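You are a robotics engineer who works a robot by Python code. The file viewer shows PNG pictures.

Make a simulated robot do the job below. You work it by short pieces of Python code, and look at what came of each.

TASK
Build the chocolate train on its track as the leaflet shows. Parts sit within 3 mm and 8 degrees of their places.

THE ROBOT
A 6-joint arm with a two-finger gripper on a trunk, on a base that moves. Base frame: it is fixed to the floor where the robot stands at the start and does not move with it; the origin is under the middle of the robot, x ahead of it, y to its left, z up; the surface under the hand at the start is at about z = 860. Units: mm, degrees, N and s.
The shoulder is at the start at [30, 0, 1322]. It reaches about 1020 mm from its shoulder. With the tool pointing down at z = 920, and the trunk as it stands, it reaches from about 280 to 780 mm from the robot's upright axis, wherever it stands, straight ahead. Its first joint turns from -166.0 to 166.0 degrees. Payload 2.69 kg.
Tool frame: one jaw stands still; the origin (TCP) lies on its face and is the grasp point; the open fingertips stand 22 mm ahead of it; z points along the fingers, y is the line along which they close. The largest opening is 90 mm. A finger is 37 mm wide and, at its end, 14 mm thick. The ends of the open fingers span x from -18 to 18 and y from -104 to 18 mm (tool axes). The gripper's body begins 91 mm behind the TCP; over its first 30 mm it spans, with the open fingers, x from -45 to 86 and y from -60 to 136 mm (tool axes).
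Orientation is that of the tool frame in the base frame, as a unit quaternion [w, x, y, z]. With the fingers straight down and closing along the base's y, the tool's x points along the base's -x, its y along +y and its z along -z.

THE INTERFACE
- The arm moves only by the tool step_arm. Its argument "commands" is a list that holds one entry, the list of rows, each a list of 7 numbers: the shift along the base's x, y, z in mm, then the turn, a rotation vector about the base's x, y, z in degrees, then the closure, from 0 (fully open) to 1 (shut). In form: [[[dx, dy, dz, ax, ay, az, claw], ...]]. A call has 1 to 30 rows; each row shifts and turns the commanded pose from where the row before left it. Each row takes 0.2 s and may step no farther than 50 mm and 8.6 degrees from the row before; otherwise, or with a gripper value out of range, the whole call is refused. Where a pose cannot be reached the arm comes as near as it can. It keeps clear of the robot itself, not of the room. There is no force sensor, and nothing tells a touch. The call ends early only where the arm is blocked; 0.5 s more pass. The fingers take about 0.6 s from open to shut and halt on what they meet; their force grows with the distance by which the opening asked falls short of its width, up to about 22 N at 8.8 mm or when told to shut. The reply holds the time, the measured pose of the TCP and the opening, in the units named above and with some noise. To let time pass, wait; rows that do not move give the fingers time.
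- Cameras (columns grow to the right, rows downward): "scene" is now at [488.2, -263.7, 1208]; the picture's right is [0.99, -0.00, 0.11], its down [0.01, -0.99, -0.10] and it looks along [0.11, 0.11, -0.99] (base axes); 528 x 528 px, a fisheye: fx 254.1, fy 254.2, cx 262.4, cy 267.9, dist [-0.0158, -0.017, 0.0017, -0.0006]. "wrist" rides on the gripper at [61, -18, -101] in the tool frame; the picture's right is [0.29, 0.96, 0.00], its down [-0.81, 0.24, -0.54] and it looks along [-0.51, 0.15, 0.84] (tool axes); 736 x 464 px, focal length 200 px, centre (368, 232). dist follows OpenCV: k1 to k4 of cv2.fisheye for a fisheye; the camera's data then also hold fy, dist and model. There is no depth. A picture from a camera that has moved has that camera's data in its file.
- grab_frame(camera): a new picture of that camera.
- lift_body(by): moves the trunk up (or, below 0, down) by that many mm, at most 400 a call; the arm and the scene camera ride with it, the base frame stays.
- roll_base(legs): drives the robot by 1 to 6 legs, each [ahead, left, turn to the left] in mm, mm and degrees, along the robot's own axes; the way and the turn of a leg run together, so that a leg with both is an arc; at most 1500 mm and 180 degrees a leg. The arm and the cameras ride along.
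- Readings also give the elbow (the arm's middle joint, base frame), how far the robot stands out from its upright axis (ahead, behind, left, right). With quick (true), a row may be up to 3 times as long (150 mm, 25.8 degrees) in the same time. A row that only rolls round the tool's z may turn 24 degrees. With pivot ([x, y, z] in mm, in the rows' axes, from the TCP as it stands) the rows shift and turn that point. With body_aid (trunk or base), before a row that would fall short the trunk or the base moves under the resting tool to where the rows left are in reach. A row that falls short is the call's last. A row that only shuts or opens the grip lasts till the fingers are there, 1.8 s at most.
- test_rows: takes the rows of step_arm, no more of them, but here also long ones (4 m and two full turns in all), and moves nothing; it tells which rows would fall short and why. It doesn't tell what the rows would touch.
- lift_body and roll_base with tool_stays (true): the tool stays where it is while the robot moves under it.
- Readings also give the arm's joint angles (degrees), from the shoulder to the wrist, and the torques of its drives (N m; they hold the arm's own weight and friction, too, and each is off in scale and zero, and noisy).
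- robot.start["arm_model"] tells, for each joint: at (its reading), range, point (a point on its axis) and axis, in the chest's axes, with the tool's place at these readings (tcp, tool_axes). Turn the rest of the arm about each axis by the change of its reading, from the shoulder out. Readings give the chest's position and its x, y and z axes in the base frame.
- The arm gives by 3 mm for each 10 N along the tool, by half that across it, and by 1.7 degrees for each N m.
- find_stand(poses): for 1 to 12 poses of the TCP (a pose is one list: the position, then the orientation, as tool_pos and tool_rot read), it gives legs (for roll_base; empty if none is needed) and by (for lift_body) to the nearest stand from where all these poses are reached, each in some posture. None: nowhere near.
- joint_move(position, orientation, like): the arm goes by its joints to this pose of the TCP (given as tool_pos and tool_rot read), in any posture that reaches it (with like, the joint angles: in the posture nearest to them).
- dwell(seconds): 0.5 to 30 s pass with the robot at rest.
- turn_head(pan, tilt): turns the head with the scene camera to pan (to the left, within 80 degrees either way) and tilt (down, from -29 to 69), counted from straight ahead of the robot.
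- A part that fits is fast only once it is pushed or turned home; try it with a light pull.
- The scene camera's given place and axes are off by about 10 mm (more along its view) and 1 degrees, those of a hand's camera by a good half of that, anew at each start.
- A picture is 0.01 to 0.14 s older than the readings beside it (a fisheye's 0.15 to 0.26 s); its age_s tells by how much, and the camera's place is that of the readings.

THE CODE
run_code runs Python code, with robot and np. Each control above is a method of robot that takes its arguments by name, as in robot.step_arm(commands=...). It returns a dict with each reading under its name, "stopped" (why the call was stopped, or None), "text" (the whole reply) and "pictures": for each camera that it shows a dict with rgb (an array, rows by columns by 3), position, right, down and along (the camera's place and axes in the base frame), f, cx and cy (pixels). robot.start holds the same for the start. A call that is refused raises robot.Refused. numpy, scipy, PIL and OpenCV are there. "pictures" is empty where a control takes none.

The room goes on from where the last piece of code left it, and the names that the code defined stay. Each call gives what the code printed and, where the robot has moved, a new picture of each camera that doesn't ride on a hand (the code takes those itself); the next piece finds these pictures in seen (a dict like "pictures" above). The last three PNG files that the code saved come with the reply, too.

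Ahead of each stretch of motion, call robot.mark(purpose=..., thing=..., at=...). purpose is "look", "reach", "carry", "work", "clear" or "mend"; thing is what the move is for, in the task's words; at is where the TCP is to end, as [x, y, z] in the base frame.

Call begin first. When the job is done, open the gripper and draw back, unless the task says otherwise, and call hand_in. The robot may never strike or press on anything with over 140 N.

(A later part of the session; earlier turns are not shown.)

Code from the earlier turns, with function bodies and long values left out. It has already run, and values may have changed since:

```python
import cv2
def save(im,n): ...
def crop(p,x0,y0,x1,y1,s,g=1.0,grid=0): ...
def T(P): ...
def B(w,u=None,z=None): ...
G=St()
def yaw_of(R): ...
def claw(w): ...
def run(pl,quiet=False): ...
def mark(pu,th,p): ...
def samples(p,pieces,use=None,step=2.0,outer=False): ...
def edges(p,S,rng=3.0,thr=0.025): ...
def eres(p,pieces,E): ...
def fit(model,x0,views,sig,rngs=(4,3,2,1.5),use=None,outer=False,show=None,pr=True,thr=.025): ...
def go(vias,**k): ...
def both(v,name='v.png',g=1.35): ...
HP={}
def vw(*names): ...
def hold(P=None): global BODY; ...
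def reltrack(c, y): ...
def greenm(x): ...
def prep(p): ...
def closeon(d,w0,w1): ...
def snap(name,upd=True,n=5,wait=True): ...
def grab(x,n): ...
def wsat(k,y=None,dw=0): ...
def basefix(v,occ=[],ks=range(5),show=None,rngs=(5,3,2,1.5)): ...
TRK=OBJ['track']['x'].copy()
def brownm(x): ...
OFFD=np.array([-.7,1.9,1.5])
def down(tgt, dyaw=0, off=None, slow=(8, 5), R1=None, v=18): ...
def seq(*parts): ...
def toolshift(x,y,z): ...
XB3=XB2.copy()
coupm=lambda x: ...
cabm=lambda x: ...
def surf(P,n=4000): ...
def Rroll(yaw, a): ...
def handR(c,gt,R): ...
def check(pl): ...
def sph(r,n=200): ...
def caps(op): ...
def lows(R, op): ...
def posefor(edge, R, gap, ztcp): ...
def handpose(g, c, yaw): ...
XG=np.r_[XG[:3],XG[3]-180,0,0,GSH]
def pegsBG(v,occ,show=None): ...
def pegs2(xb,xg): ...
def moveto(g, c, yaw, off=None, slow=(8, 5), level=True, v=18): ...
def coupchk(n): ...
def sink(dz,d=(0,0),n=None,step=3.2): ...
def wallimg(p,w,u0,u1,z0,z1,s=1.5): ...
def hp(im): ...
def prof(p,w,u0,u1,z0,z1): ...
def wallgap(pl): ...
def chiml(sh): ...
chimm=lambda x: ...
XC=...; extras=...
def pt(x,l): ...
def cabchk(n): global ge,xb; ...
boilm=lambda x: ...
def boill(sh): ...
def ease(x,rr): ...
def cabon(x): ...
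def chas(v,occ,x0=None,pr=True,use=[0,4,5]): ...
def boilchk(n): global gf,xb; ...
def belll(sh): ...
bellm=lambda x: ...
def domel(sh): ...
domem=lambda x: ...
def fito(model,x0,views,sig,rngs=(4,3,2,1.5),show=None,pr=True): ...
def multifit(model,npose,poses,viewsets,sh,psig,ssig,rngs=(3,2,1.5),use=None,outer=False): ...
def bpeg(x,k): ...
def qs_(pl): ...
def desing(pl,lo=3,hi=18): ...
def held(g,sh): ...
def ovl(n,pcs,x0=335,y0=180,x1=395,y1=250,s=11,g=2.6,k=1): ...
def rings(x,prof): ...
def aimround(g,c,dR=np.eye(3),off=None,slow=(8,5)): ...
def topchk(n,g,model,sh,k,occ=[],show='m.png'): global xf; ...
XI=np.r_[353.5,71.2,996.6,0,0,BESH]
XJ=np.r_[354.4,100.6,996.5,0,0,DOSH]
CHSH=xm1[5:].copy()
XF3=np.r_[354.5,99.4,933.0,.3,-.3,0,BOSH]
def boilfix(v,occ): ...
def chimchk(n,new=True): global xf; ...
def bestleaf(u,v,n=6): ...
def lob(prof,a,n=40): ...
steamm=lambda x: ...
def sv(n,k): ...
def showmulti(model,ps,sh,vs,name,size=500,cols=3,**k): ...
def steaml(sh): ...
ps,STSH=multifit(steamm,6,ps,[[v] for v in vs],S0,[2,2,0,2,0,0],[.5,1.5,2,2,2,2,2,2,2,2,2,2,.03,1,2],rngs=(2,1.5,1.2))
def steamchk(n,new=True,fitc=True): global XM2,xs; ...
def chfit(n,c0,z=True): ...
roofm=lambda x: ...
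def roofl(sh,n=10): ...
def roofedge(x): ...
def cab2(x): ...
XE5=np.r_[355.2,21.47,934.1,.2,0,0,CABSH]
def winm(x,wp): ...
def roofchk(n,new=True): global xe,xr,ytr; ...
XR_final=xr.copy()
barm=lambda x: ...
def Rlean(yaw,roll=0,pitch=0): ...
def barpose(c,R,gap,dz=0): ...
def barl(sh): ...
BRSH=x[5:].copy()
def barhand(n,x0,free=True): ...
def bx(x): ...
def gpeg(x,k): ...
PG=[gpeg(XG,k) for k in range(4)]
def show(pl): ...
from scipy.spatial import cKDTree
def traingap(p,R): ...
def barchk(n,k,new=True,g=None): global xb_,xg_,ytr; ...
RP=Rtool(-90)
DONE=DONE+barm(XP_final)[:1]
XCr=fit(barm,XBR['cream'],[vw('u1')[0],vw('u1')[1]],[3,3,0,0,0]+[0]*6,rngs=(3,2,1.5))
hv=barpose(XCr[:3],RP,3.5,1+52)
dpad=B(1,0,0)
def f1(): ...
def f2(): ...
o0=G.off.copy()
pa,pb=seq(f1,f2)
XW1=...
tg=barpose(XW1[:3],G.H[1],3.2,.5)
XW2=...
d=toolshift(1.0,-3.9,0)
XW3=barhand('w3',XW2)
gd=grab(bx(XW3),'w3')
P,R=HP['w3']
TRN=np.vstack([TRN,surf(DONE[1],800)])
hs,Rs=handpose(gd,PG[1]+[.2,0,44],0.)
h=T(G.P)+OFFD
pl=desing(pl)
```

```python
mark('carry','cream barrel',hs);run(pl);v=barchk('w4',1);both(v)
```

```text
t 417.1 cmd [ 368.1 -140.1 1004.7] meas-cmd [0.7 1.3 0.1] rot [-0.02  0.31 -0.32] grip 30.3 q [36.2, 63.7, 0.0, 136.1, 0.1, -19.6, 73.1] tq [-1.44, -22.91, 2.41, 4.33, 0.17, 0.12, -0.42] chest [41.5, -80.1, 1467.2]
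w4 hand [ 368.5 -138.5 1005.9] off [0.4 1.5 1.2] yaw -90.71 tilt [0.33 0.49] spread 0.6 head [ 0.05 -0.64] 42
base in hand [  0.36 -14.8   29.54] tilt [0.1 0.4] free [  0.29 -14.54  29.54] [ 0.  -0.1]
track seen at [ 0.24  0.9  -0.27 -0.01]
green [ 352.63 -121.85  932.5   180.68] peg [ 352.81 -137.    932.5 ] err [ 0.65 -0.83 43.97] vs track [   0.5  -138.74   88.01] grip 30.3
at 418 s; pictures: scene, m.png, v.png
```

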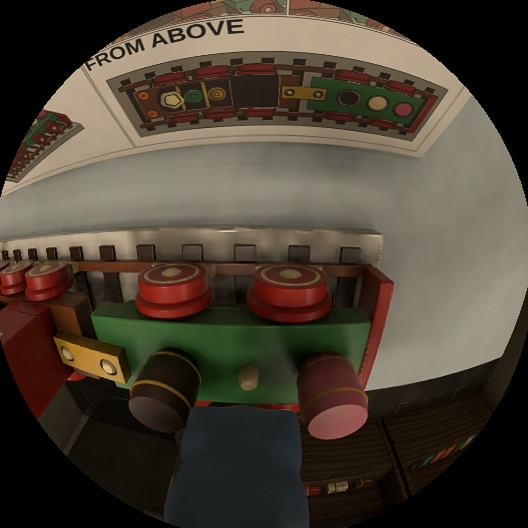

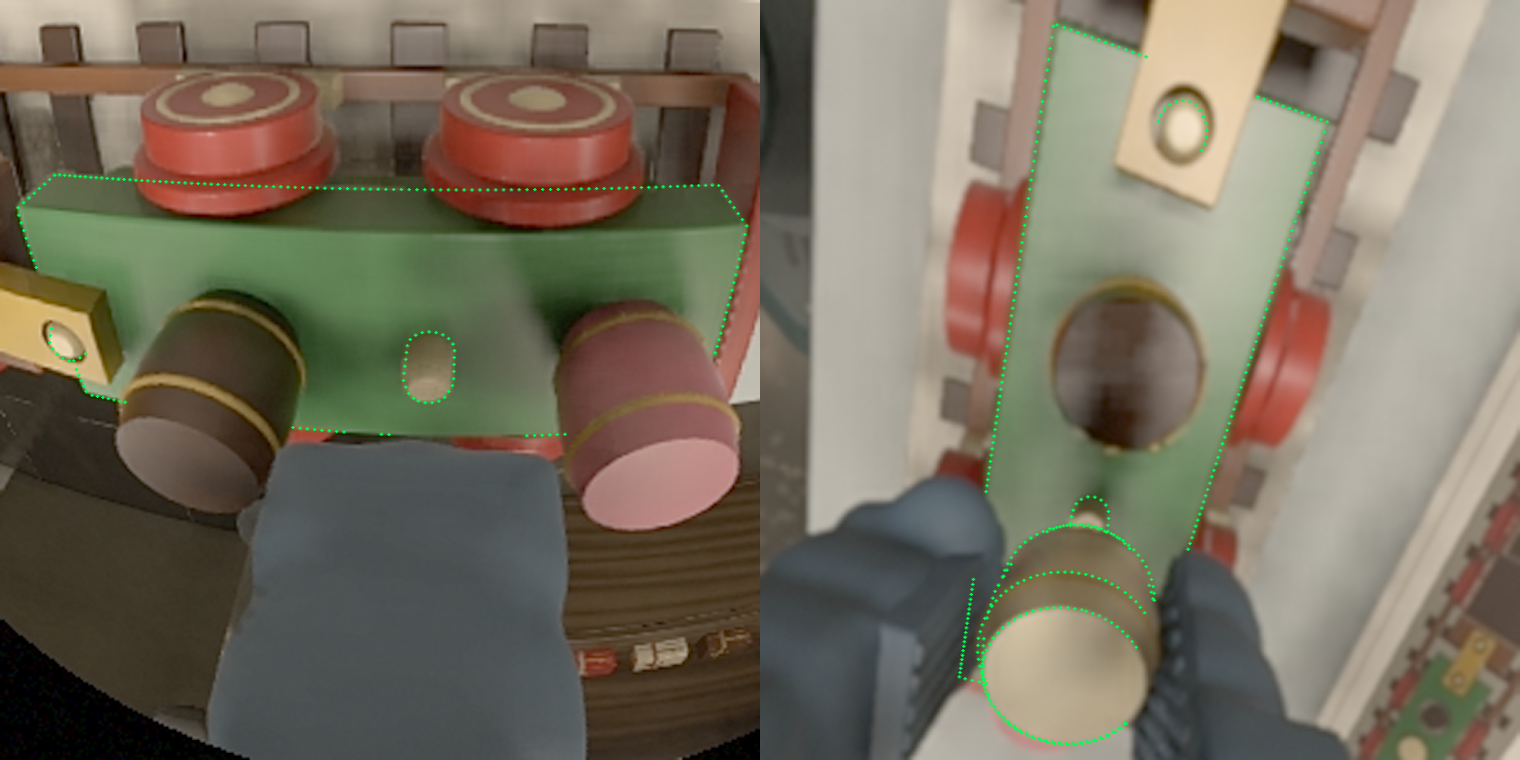

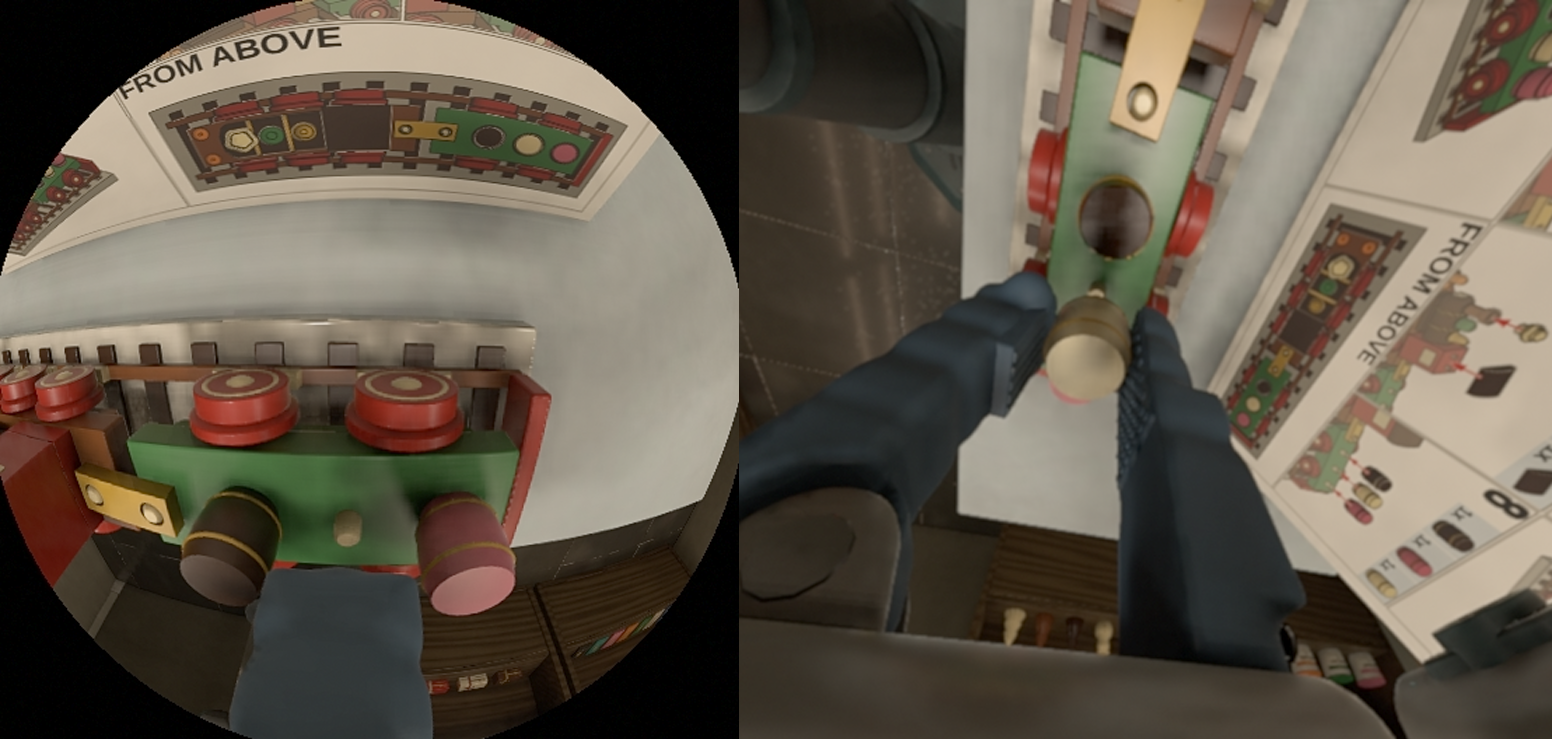

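```python
gd=(np.array([.38,-14.8,29.54]),gd[1]);pg=gpeg(xg_,1)
pl=aimround(gd,pg+[.2,-.1,14.5],off=(-.1,1.3,1.3));print(np.round([T(p) for p,R,c in pl],1).tolist())
if check(pl):
    mark('carry','cream barrel',T(pl[-1][0]+G.off));run(pl);v=barchk('w5',1)
```

```text
[[368.1, -139.9, 1000.1], [368.1, -139.6, 990.2], [368.1, -139.4, 983.0], [368.2, -139.3, 978.8], [368.2, -139.1, 975.1]]
rows 5 hand-leaflet 54 arm axis-leaflet 264 ikerr 0.0 max|q4| 0 q end [ 36.  69. 132.  -0. -21.  73.] | every row is in reach
t 419.0 cmd [ 368.2 -139.1  975.1] meas-cmd [0.2 1.2 0.2] rot [-0.18  0.28 -0.26] grip 30.3 q [36.0, 68.7, 0.0, 133.0, 0.0, -21.4, 73.3] tq [-1.43, -24.5, 2.31, 4.76, 0.16, 0.15, -0.42] chest [41.6, -80.2, 1467.2]
w5 hand [ 367.9 -138.1  976. ] off [-0.3  1.   0.9] yaw -90.70 tilt [0.4  0.45] spread 0.8 head [ 0.06 -0.69] 48
base in hand [  0.3  -14.83  29.54] tilt [0.2 0.3] free [  0.23 -14.57  29.54] [ 0.1 -0.1]
track seen at [-0.28  0.18  0.25 -0.01]
green [ 352.01 -122.73  932.94  180.63] peg [ 352.18 -137.88  932.94] err [ 0.64  0.46 13.64] vs track [   0.38 -137.6    57.61] grip 30.3
at 419 s; pictures: scene, m.png
```

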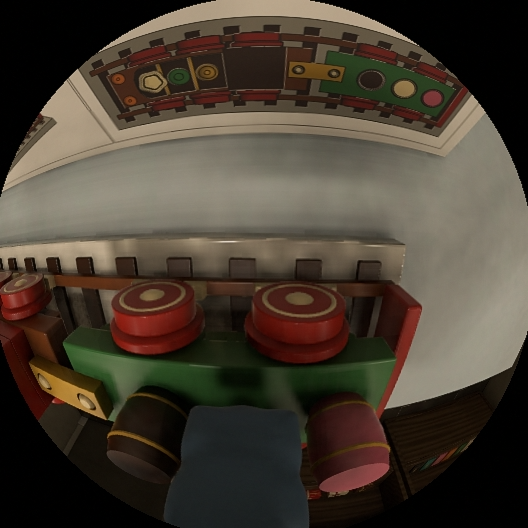

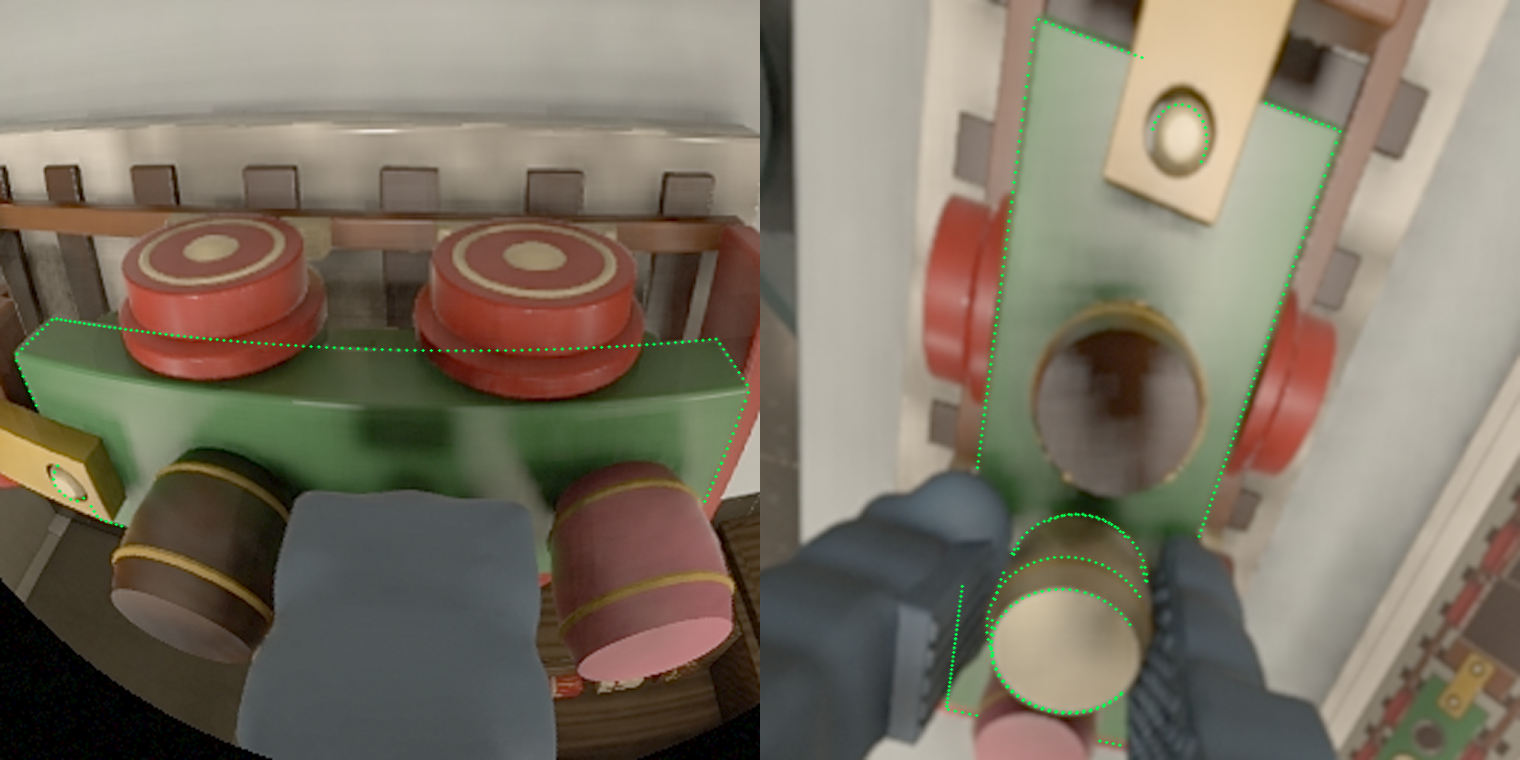

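```python
p=T(G.H[0]);mark('carry','cream barrel',p+[-.4,-.35,-6])
p0=G.P.copy();run([(p0+B(-.4,-.35,-2),G.R,G.c),(p0+B(-.4,-.35,-4),G.R,G.c),(p0+B(-.4,-.35,-6),G.R,G.c)]);v=barchk('w6',1)
```

```text
t 420.3 cmd [ 367.8 -139.5  969.1] meas-cmd [ 0.1 -0.2 -0.6] rot [-0.02  0.31 -0.42] grip 30.3 q [36.0, 69.8, 0.0, 132.3, 0.0, -21.7, 73.3] tq [-1.92, -23.89, 2.33, 4.42, 0.33, 0.16, -0.51] chest [41.5, -80.2, 1467.2]
w6 hand [ 367.8 -138.4  969.2] off [0.1 1.1 0.1] yaw -90.67 tilt [0.4  0.42] spread 1.1 head [ 0.06 -0.69] 45
base in hand [  0.28 -14.85  29.54] tilt [0.2 0.3] free [  0.14 -14.57  29.54] [ 0.  -0.2]
track seen at [ 0.01 -0.06  0.27  0.01]
green [ 352.36 -123.04  932.84  180.66] peg [ 352.54 -138.19  932.84] err [0.22 0.47 6.93] vs track [  -0.08 -137.67   50.76] grip 30.3
at 421 s; pictures: scene, m.png
```

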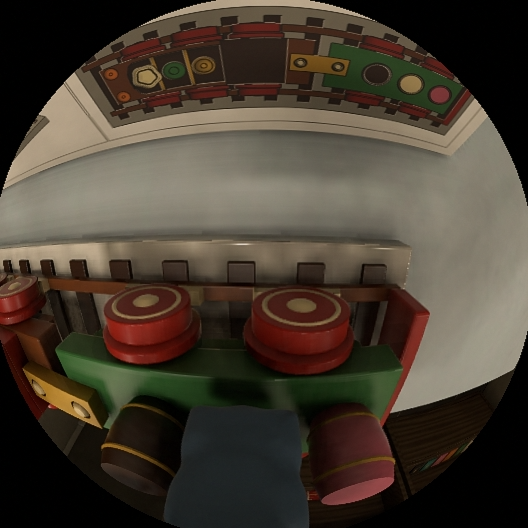

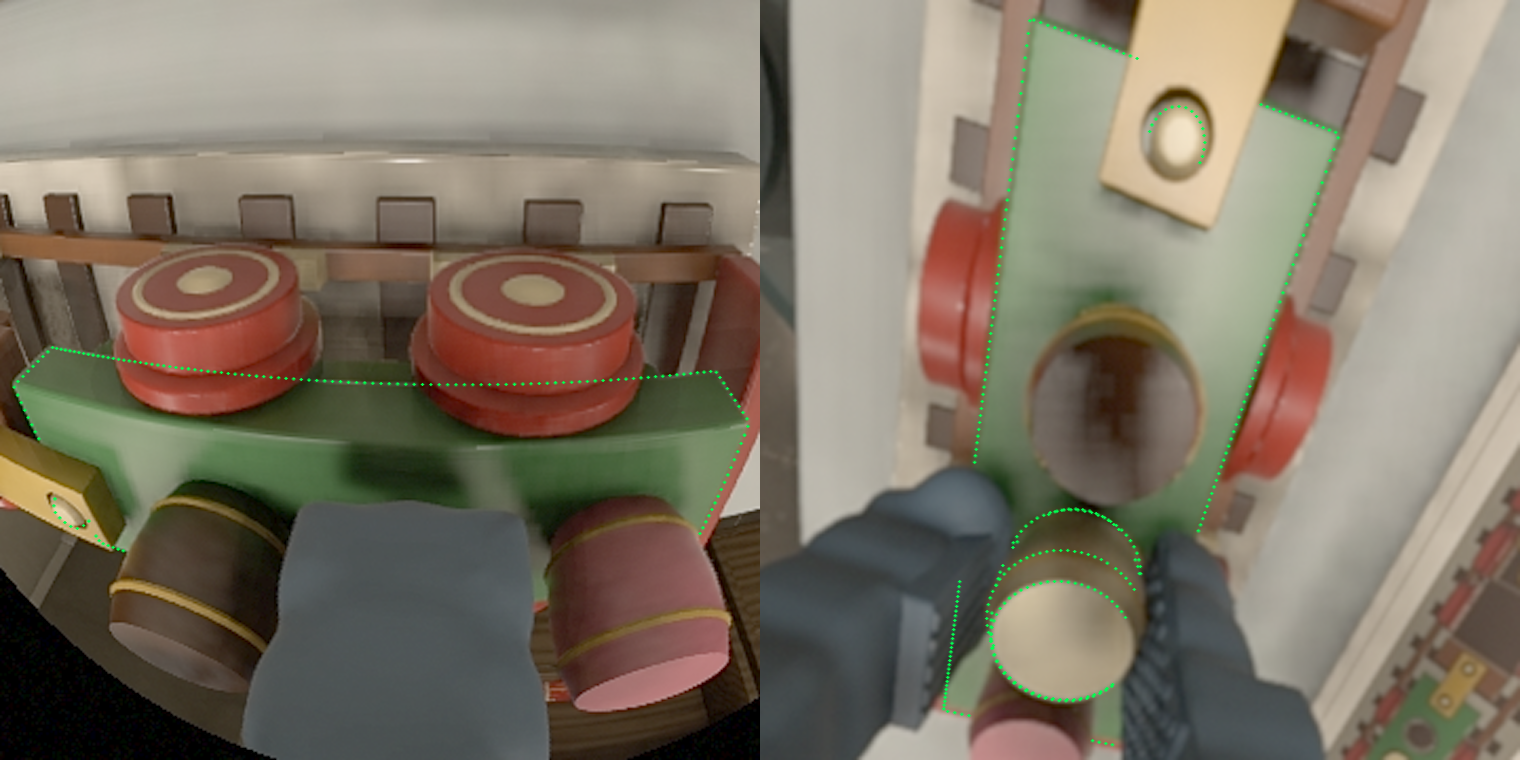

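```python
p=T(G.H[0]);mark('carry','cream barrel',p+[0,-.2,-6.6]);sink(6.6,(0,-.2),n=3);v=barchk('w7',1)
XW_final=xb_.copy();hold(None)
dpad=B(1,0,0);hv=np.array([402,-5,1135.])
def f1(): return [(G.P,G.R,claw(34)),(G.P+dpad*1.2,G.R,claw(39)),(G.P+dpad*2.5,G.R,claw(39))]
def f2():
    G.off=B(*OFFD);h=T(G.P)+OFFD
    return desing(go([(h[0]+1,h[1],1060),hv],yaw=yaw_of(G.R),R1=G.R,width=88,cspan=(.4,1),rad=55,vstart=(8,14),vend=(18,10)))
o0=G.off.copy();pa,pb=seq(f1,f2);G.off=o0
ok=check(pa+pb);show(pa+pb)
```

```text
t 421.9 cmd [ 367.8 -139.7  962.5] meas-cmd [-0.2 -0.5  1.8] rot [-0.09  0.22 -0.48] grip 30.3 q [36.3, 70.6, 0.0, 131.5, 0.0, -21.8, 73.1] tq [-2.13, -23.38, 2.54, 4.47, 0.3, 0.04, -0.45] chest [41.4, -80.2, 1467.2]
w7 hand [ 367.8 -139.2  963.5] off [0.  0.5 1. ] yaw -90.69 tilt [0.33 0.45] spread 1.5 head [ 0.05 -0.67] 43
base in hand [  0.32 -14.83  29.54] tilt [0.1 0.3] free [  0.49 -14.41  29.54] [ 0.4 -0.4]
track seen at [ 0.19  0.03  0.36 -0.02]
green [ 352.69 -123.1   932.99  180.59] peg [ 352.85 -138.25  932.99] err [-0.14 -0.29  1.09] vs track [  -0.15 -138.58   44.99] grip 30.3
rows 13 hand-leaflet 45 arm axis-leaflet 256 ikerr 0.0 max|q4| 6 q end [ 11.  41. 142.  -6.  -3. 104.] | every row is in reach
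[[368, -140, 963, -90, 0, 0, 34, 48, 6], [369, -140, 963, -90, 0, 0, 39, 47, 6], [370, -140, 963, -90, 0, 0, 39, 45, 6], [370, -140, 971, -90, 0, 0, 39, 50, 6], [371, -140, 991, -90, 0, 0, 39, 60, 8], [371, -138, 1024, -90, 0, 0, 39, 76, 33], [375, -122, 1060, -90, 0, 0, 39, 90, 69], [383, -92, 1086, -90, 0, 0, 51, 97, 75], [391, -58, 1105, -90, 0, 0, 70, 100, 63], [396, -34, 1118, -90, 0, 0, 82, 102, 68], [399, -21, 1125, -90, 0, 0, 86, 103, 75], [401, -13, 1130, -90, 0, 0, 88, 104, 79], [403, -7, 1134, -90, 0, 0, 88, 105, 83]]
[[131, 0, -22, 73], [131, 0, -22, 73], [131, 0, -21, 73], [132, 0, -21, 73], [134, 0, -20, 73], [137, 0, -18, 74], [140, -1, -15, 77], [142, -1, -12, 83], [143, -1, -9, 90], [142, -1, -6, 94], [142, -1, -5, 97], [142, -1, -4, 99], [142, -6, -3, 104]]
at 422 s; pictures: scene, m.png
```

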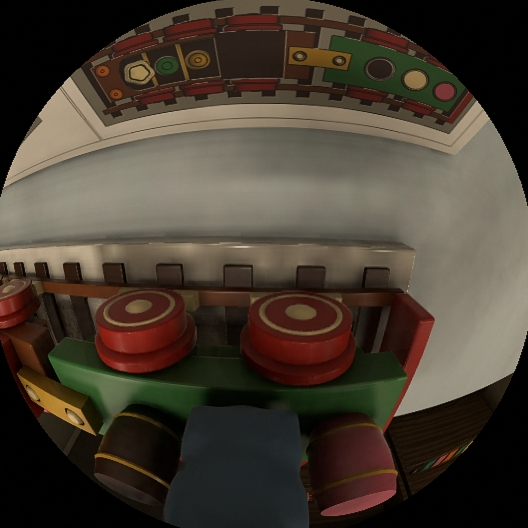

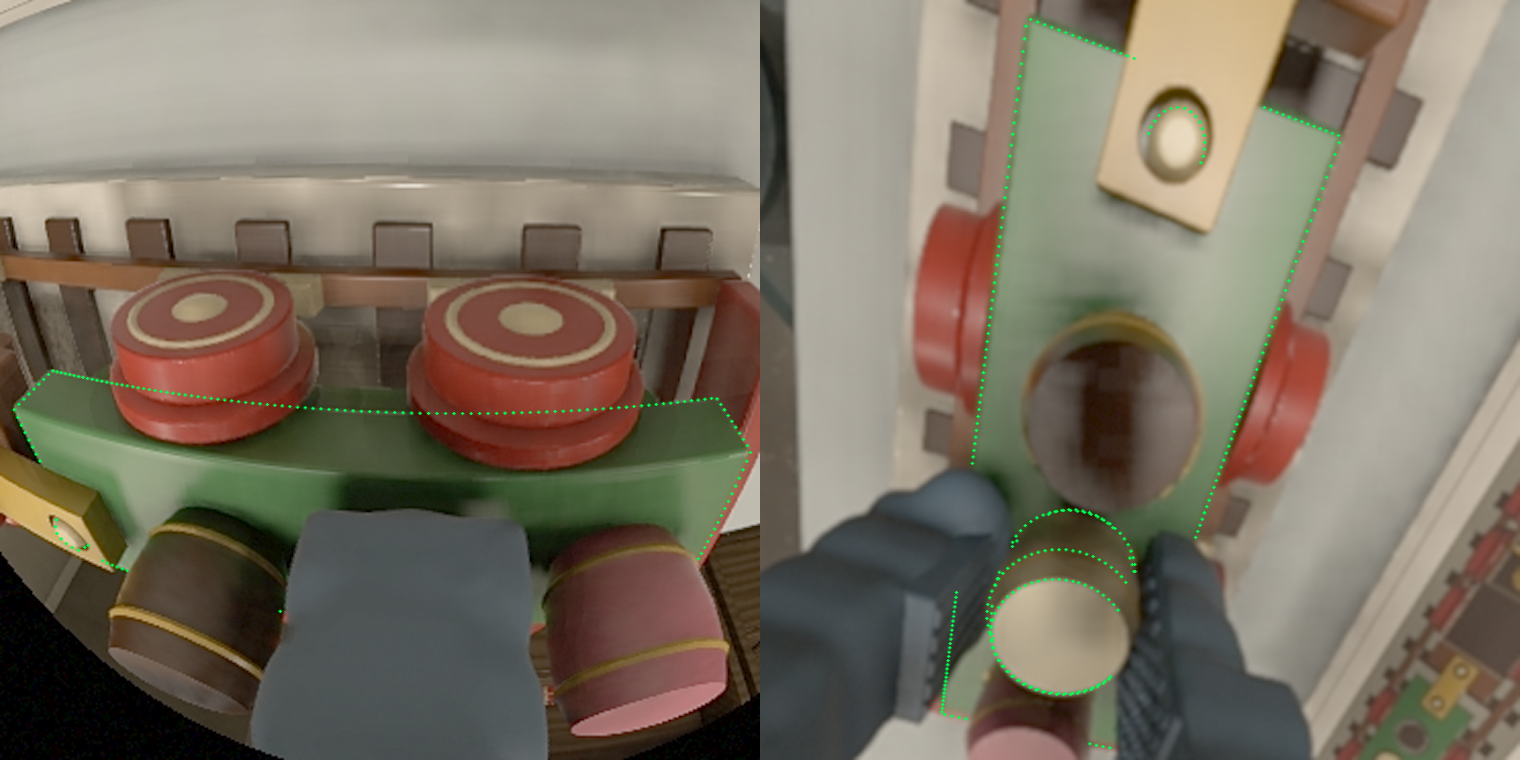

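```python
def f1(): return [(G.P+[0,0,-.8],G.R,claw(34)),(G.P+dpad*1.2+[0,0,-.8],G.R,claw(39)),(G.P+dpad*2.5+[0,0,-.8],G.R,claw(39))]
def f2():
    G.off=B(*OFFD);h=T(G.P)+OFFD
    return desing(go([(h[0]+1,h[1],1060),hv],yaw=yaw_of(G.R),R1=G.R,width=90,cspan=(.4,1),rad=55,vstart=(8,14),vend=(18,10)))
o0=G.off.copy();pa,pb=seq(f1,f2);G.off=o0
if check(pa+pb):
    mark('clear','cream barrel',hv);run(pa+pb)
    v=snap('z1',n=8)
    save(crop(v[0],40,170,490,470,3.3,1.6),'a.png');save(crop(v[1],190,0,520,464,2.6,1.4),'b.png')
```

```text
rows 13 hand-leaflet 45 arm axis-leaflet 256 ikerr 0.0 max|q4| 6 q end [ 11.  41. 142.  -6.  -3. 104.] | every row is in reach
t 425.6 cmd [ 402.7   -6.9 1133.5] meas-cmd [ 0.2 -0.3 -0.4] rot [-0.02  0.31 -0.32] grip 88.0 q [10.7, 40.6, 0.0, 142.1, -5.6, -2.5, 104.1] tq [-0.94, -20.15, 2.24, 0.99, 0.22, 0.11, -0.39] chest [41.0, -77.0, 1466.0]
z1 hand [ 402.8   -6.3 1133.9] off [0.1 0.6 0.4] yaw -90.57 tilt [0.44 0.38] spread 0.9 head [ 0.08 -0.67] 43
at 426 s; pictures: scene, a.png, b.png
```

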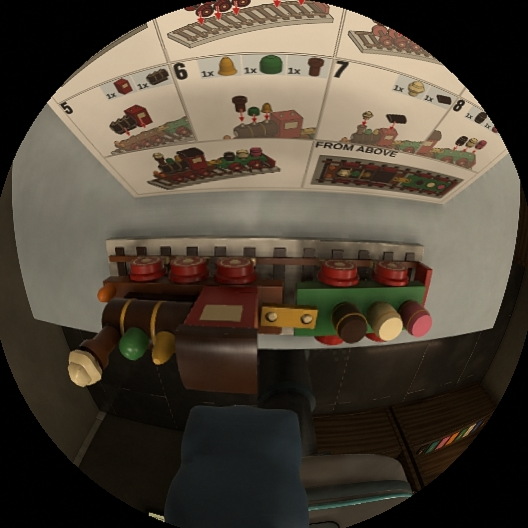

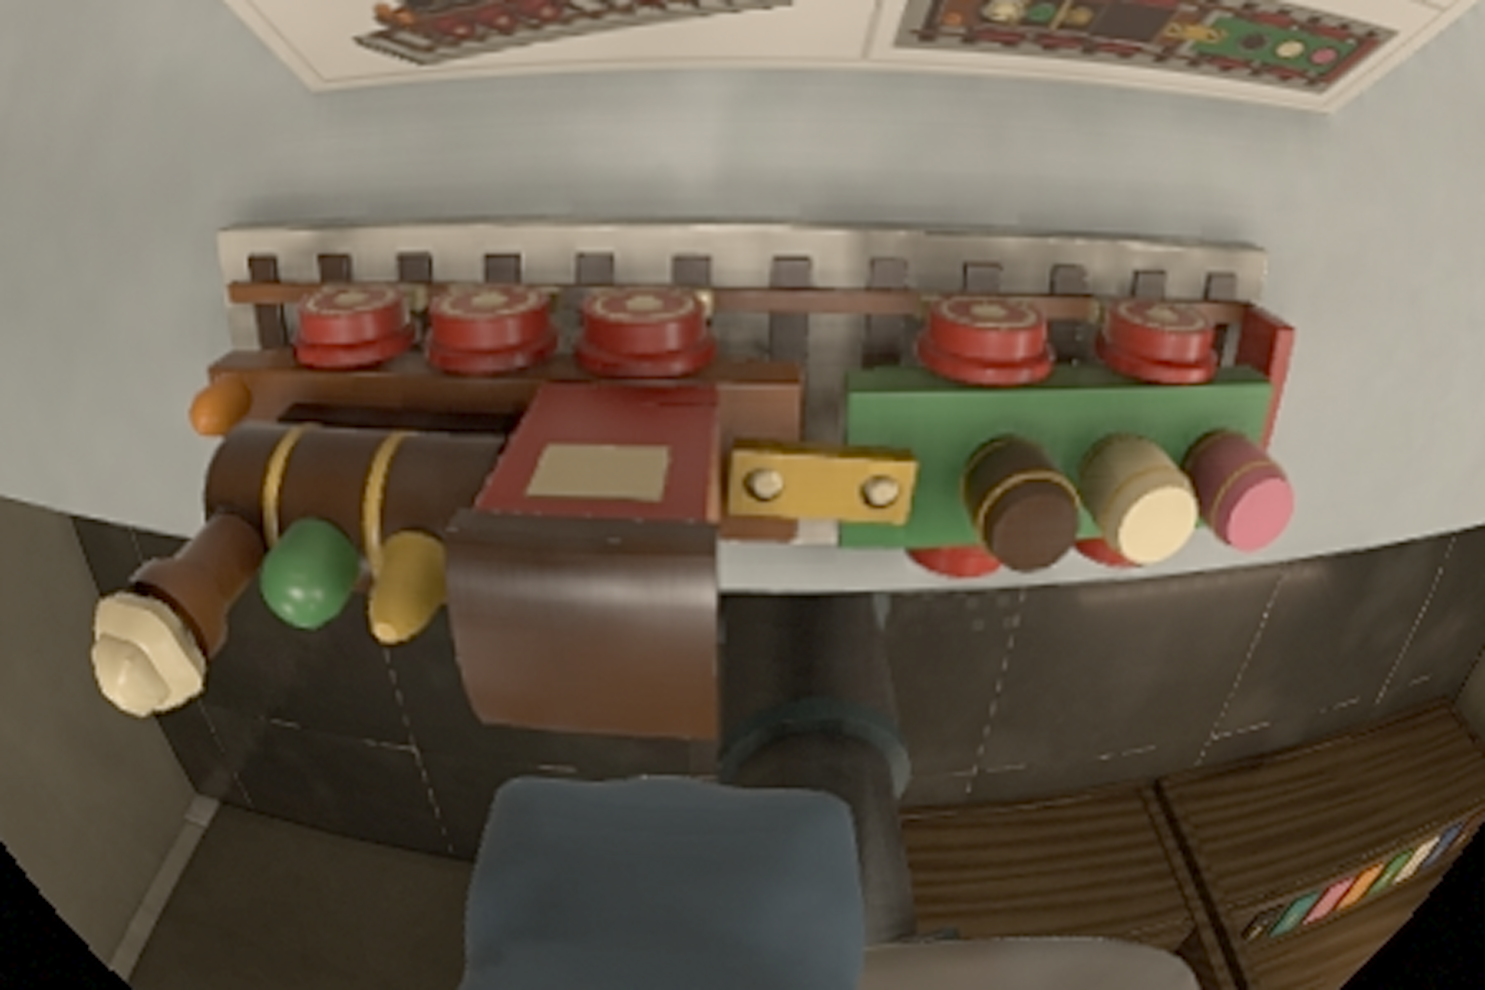

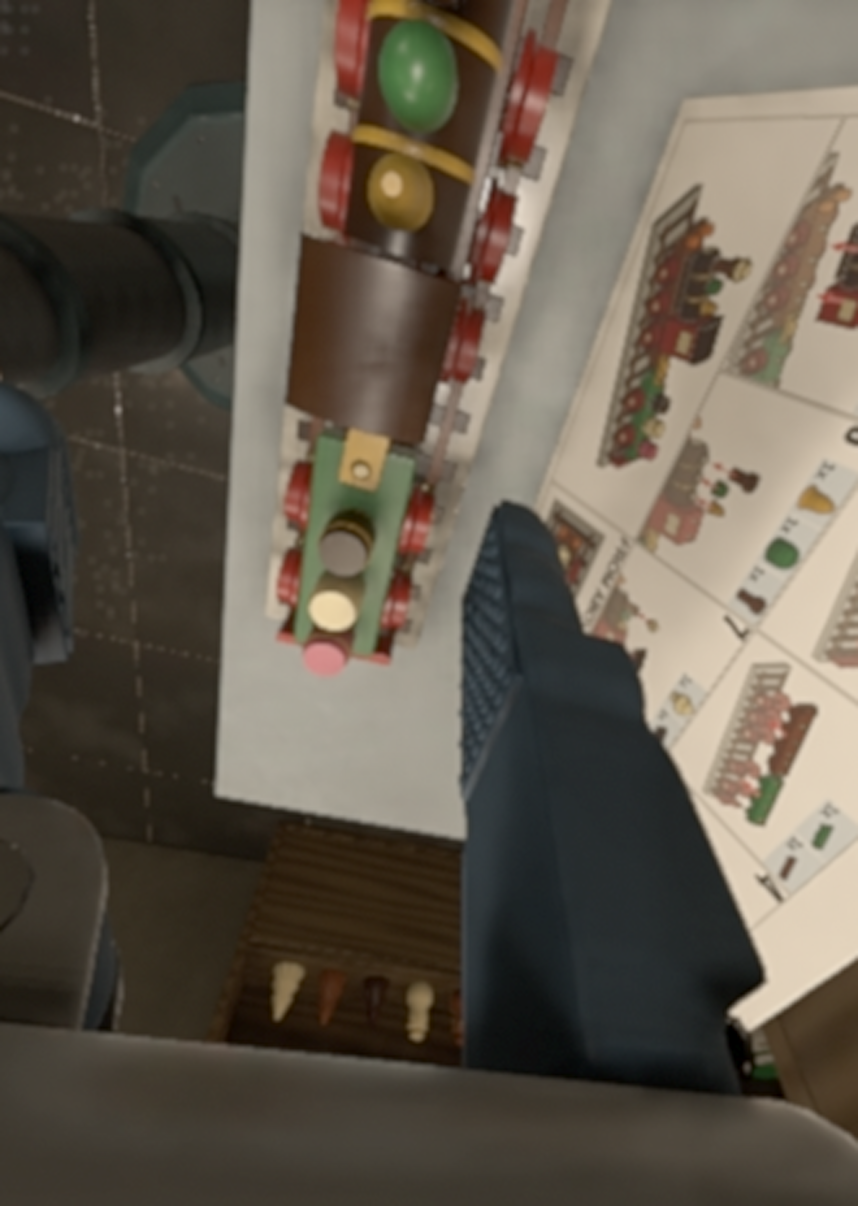

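```python
v=vw('z1')
parts={'roof':(roofm,XR_final,4),'cab':(cabm,XE5,4),'boiler':(boilm,XF3,4),'green':(greenm,XG,4),'brown':(brownm,XB3,4),'coupling':(coupm,XC,4),'steam':(steamm,np.r_[355.2,130.4,1027.4,107.6,0,0,STSH],4),
 'chimney':(chimm,np.r_[355.2,130.3,995.6,0,0,CHSH],3),'bell':(bellm,XI,3),'dome':(domem,XJ,3),'dark':(barm,np.r_[352.5,-96.4,932.7,0,0,BRSH],3),'cream':(barm,np.r_[352.5,-137.8,932.7,0,0,BRSH],3),'pink':(barm,np.r_[352.8,-178.5,932.7,0,0,BRSH],3)}
allp={k:m(x) for k,(m,x,n) in parts.items()};lam=extras(XB3)[:-1]
y=basefix(v,occ=[P for k in allp for P in allp[k]]+lam,rngs=(3,2,1.5))
res={}
for k,(m,x,n) in parts.items():
    oc=[P for j in allp if j!=k for P in allp[j]]+lam+[P for i in range(5) for P in wsat(i,y)]
    x0=np.array(x,float).copy();sig=np.zeros(len(x0));sig[:3]=[2,2,1]
    if n==4: sig[3]=2
    r=fit(lambda z:m(z)+oc,x0,v,sig,rngs=(2,1.5,1.2),use=range(len(allp[k])),pr=False);res[k]=r
    print('%-9s'%k,'vs track',reltrack(r,y).round(1),'yaw',(r[3]-y[3]).round(1) if n==4 else '-','moved',(r[:3]-x0[:3]-(y[:3]-TRK[:3])).round(1))
pcs=[P for k,(m,x,n) in parts.items() for P in m(res[k])]+lam+[P for i in range(5) for P in wsat(i,y)]
im=np.ascontiguousarray(crop(v[0],55,225,445,410,3.9,1.7))
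for a in samples(v[0],pcs,None,step=1.5)[:,4:6]: cv2.circle(im,tuple((((a-[55,225]+.5)*3.9-.5)*16).astype(int)),13,(0,255,80),-1,cv2.LINE_AA,4)
save(im,'m.png')
```

```text
track seen at [ 0.26  0.25  0.15 -0.04]
roof      vs track [  1.1  21.  122.7] yaw 0.2 moved [-0.9 -0.3 -0.3]
cab       vs track [ 3.4 20.2 50.1] yaw 0.2 moved [ 1.9 -1.3  4.7]
boiler    vs track [-0.4 99.7 42.2] yaw 0.5 moved [-0.6  0.3 -2.1]
green     vs track [  -0.2 -122.7   45. ] yaw 181.0 moved [ 0.3 -0.3  1.1]
brown     vs track [-0.5 71.9 42.9] yaw 0.6 moved [-0.7 -1.6 -1. ]
coupling  vs track [ -1.4 -37.5  53.6] yaw -3.4 moved [-1.7 -0.3  0.8]
steam     vs track [  1.4 127.4 139.2] yaw 108.3 moved [ 0.7 -3.   0.5]
chimney   vs track [  2.4 127.4 108.8] yaw - moved [ 1.7 -3.   1.9]
bell      vs track [ -1.2  70.9 106.3] yaw - moved [-1.6 -0.3 -1.7]
dome      vs track [ -0.4 100.6 106.3] yaw - moved [-0.5 -0.  -1.4]
dark      vs track [ -1.1 -97.7  43.7] yaw - moved [-0.8 -1.3 -0.2]
cream     vs track [  -0.2 -138.2   44.8] yaw - moved [-0.2 -0.4  0.8]
pink      vs track [  -0.4 -179.1   44.2] yaw - moved [-1.  -0.6  0.2]
at 426 s; pictures: m.png
```

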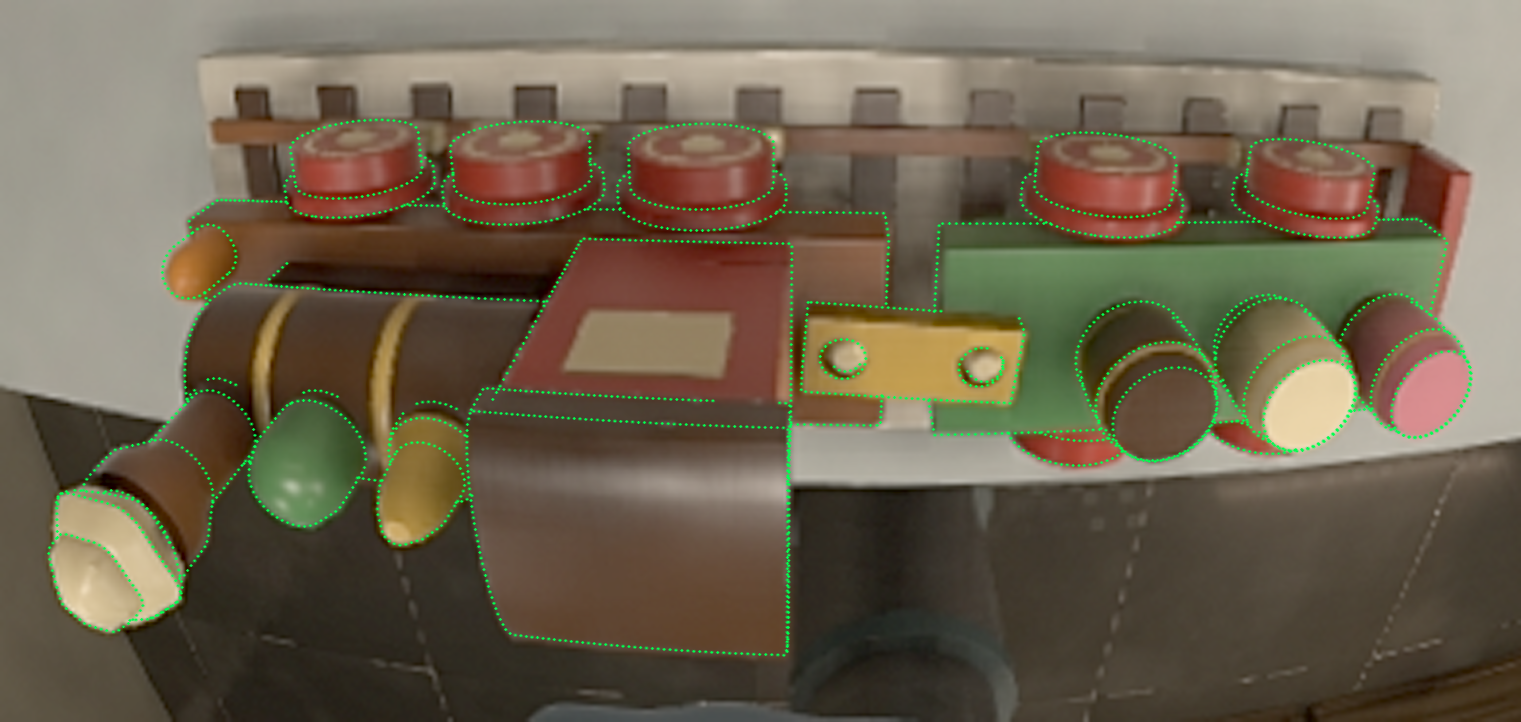

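```python
for k in ('cab','chimney','steam','roof','boiler','bell','dome','dark','cream','pink'):
    m,x,n=parts[k];oc=[P for j in allp if j!=k for P in allp[j]]+lam
    x0=np.array(x,float).copy()
    zs={'cab':44.2,'boiler':44.2,'roof':122.4,'chimney':106.9,'bell':106.9,'dome':106.9,'steam':138.6}.get(k,43.9);x0[2]=y[2]+zs
    sig=np.zeros(len(x0));sig[:2]=2
    if n==4: sig[3]=2
    r=fit(lambda z:m(z)+oc,x0,v,sig,rngs=(2.5,1.5,1.2),use=range(len(allp[k])),pr=False)
    pcs=m(r)+oc;E=edges(prep(v[0]),samples(v[0],pcs,range(len(allp[k]))),1.5);e=np.median(np.abs(eres(v[0],pcs,E)))
    print('%-8s'%k,reltrack(r,y).round(1),'yaw',(r[3]-y[3]).round(1) if n==4 else '-','resid px %.2f'%e)
# two viewpoints for the chimney and the puff, each referred to the track
v5=vw('t5');y5=basefix(v5,occ=[P for k in allp for P in allp[k] if k not in('roof','dark','cream','pink')]+lam,rngs=(3,2,1.5))
def shifted(p,d): q=dict(p);q['position']=np.array(p['position'])-d;return q
p5=[shifted(p,B(*(y5[:3]-y[:3]))) for p in v5]
def stack(z): return chimm(np.r_[z[:5],CHSH])+steamm(np.r_[z[5:11],STSH])+allp['dome']+allp['bell']
z=fit(stack,np.r_[355.2,129.5,995.8,0,0,355.2,129.5,1027.5,107.6,0,0],[v[0]]+p5,[2,2,2,2,2,2,2,2,3,2,2],rngs=(3,2,1.5),use=range(7),show='m.png')
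print('chimney',reltrack(z[:3],y).round(1),'puff',reltrack(z[5:8],y).round(1),'puff above chimney base',(z[7]-z[2]).round(1))
```

```text
cab      [ 1.3 21.  44.2] yaw 1.6 resid px 0.22
chimney  [  0.8 129.1 106.9] yaw - resid px 0.24
steam    [  0.8 128.1 138.6] yaw 108.2 resid px 0.16
roof     [  1.   21.1 122.4] yaw 0.2 resid px 0.20
boiler   [ 0.2 98.8 44.2] yaw 0.2 resid px 0.21
bell     [ -1.   70.8 106.9] yaw - resid px 0.20
dome     [ -0.1 100.4 106.9] yaw - resid px 0.24
dark     [ -1.  -97.6  43.9] yaw - resid px 0.21
cream    [  -0.7 -138.8   43.9] yaw - resid px 0.16
pink     [  -0.6 -179.3   43.9] yaw - resid px 0.13
track seen at [ 0.09  0.14  1.1  -0.02]
[356.1, 128.6, 996.0, -1.7, -1.0, 354.3, 129.8, 1026.7, 108.0, 1.1, 1.1] n [163, 162, 113] med [0.27, 0.27, 0.16]
chimney [  1.3 128.4 107.1] puff [ -0.5 129.5 137.8] puff above chimney base 30.7
at 426 s; pictures: m.png
```

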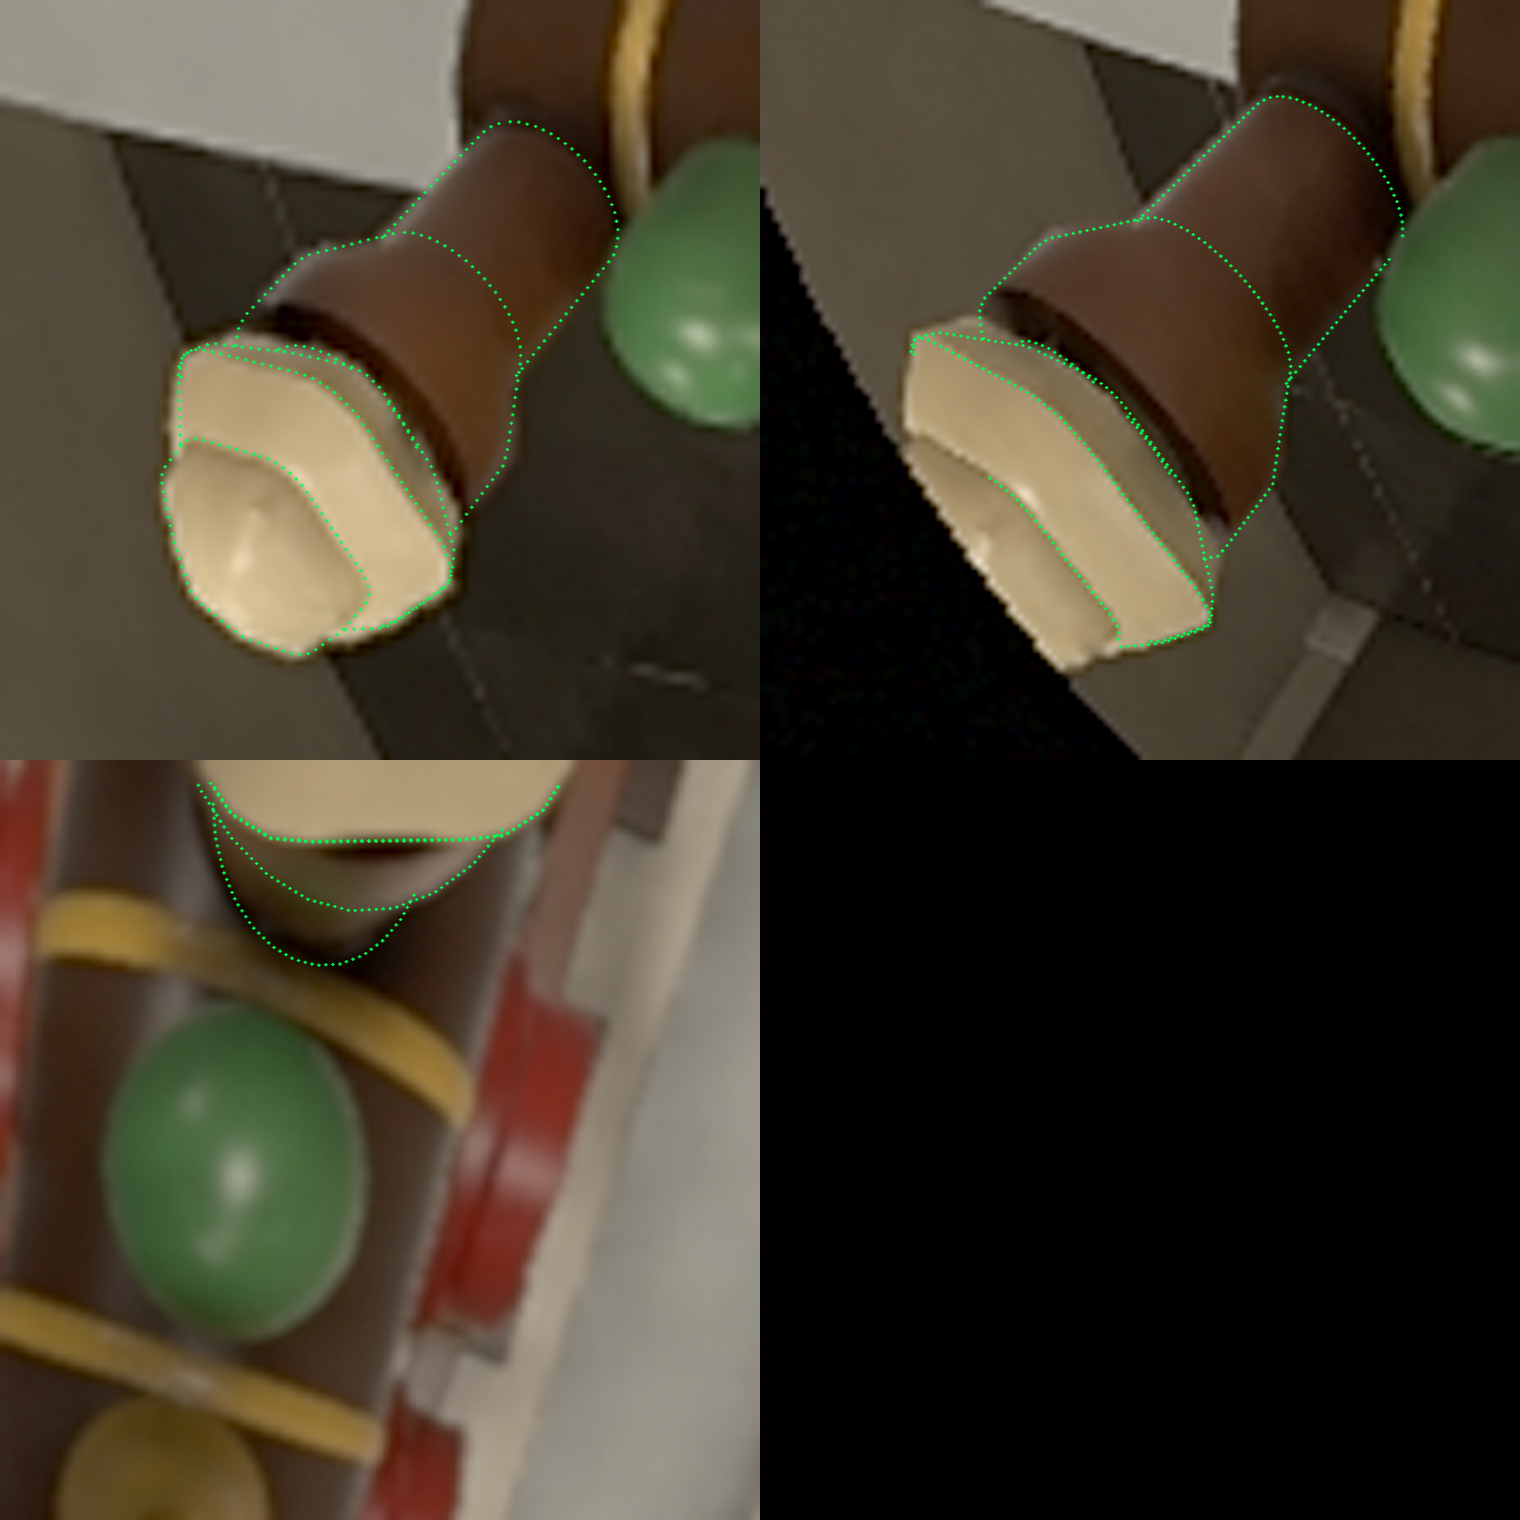

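Request:
hand_in()

```text
Handed in.
```

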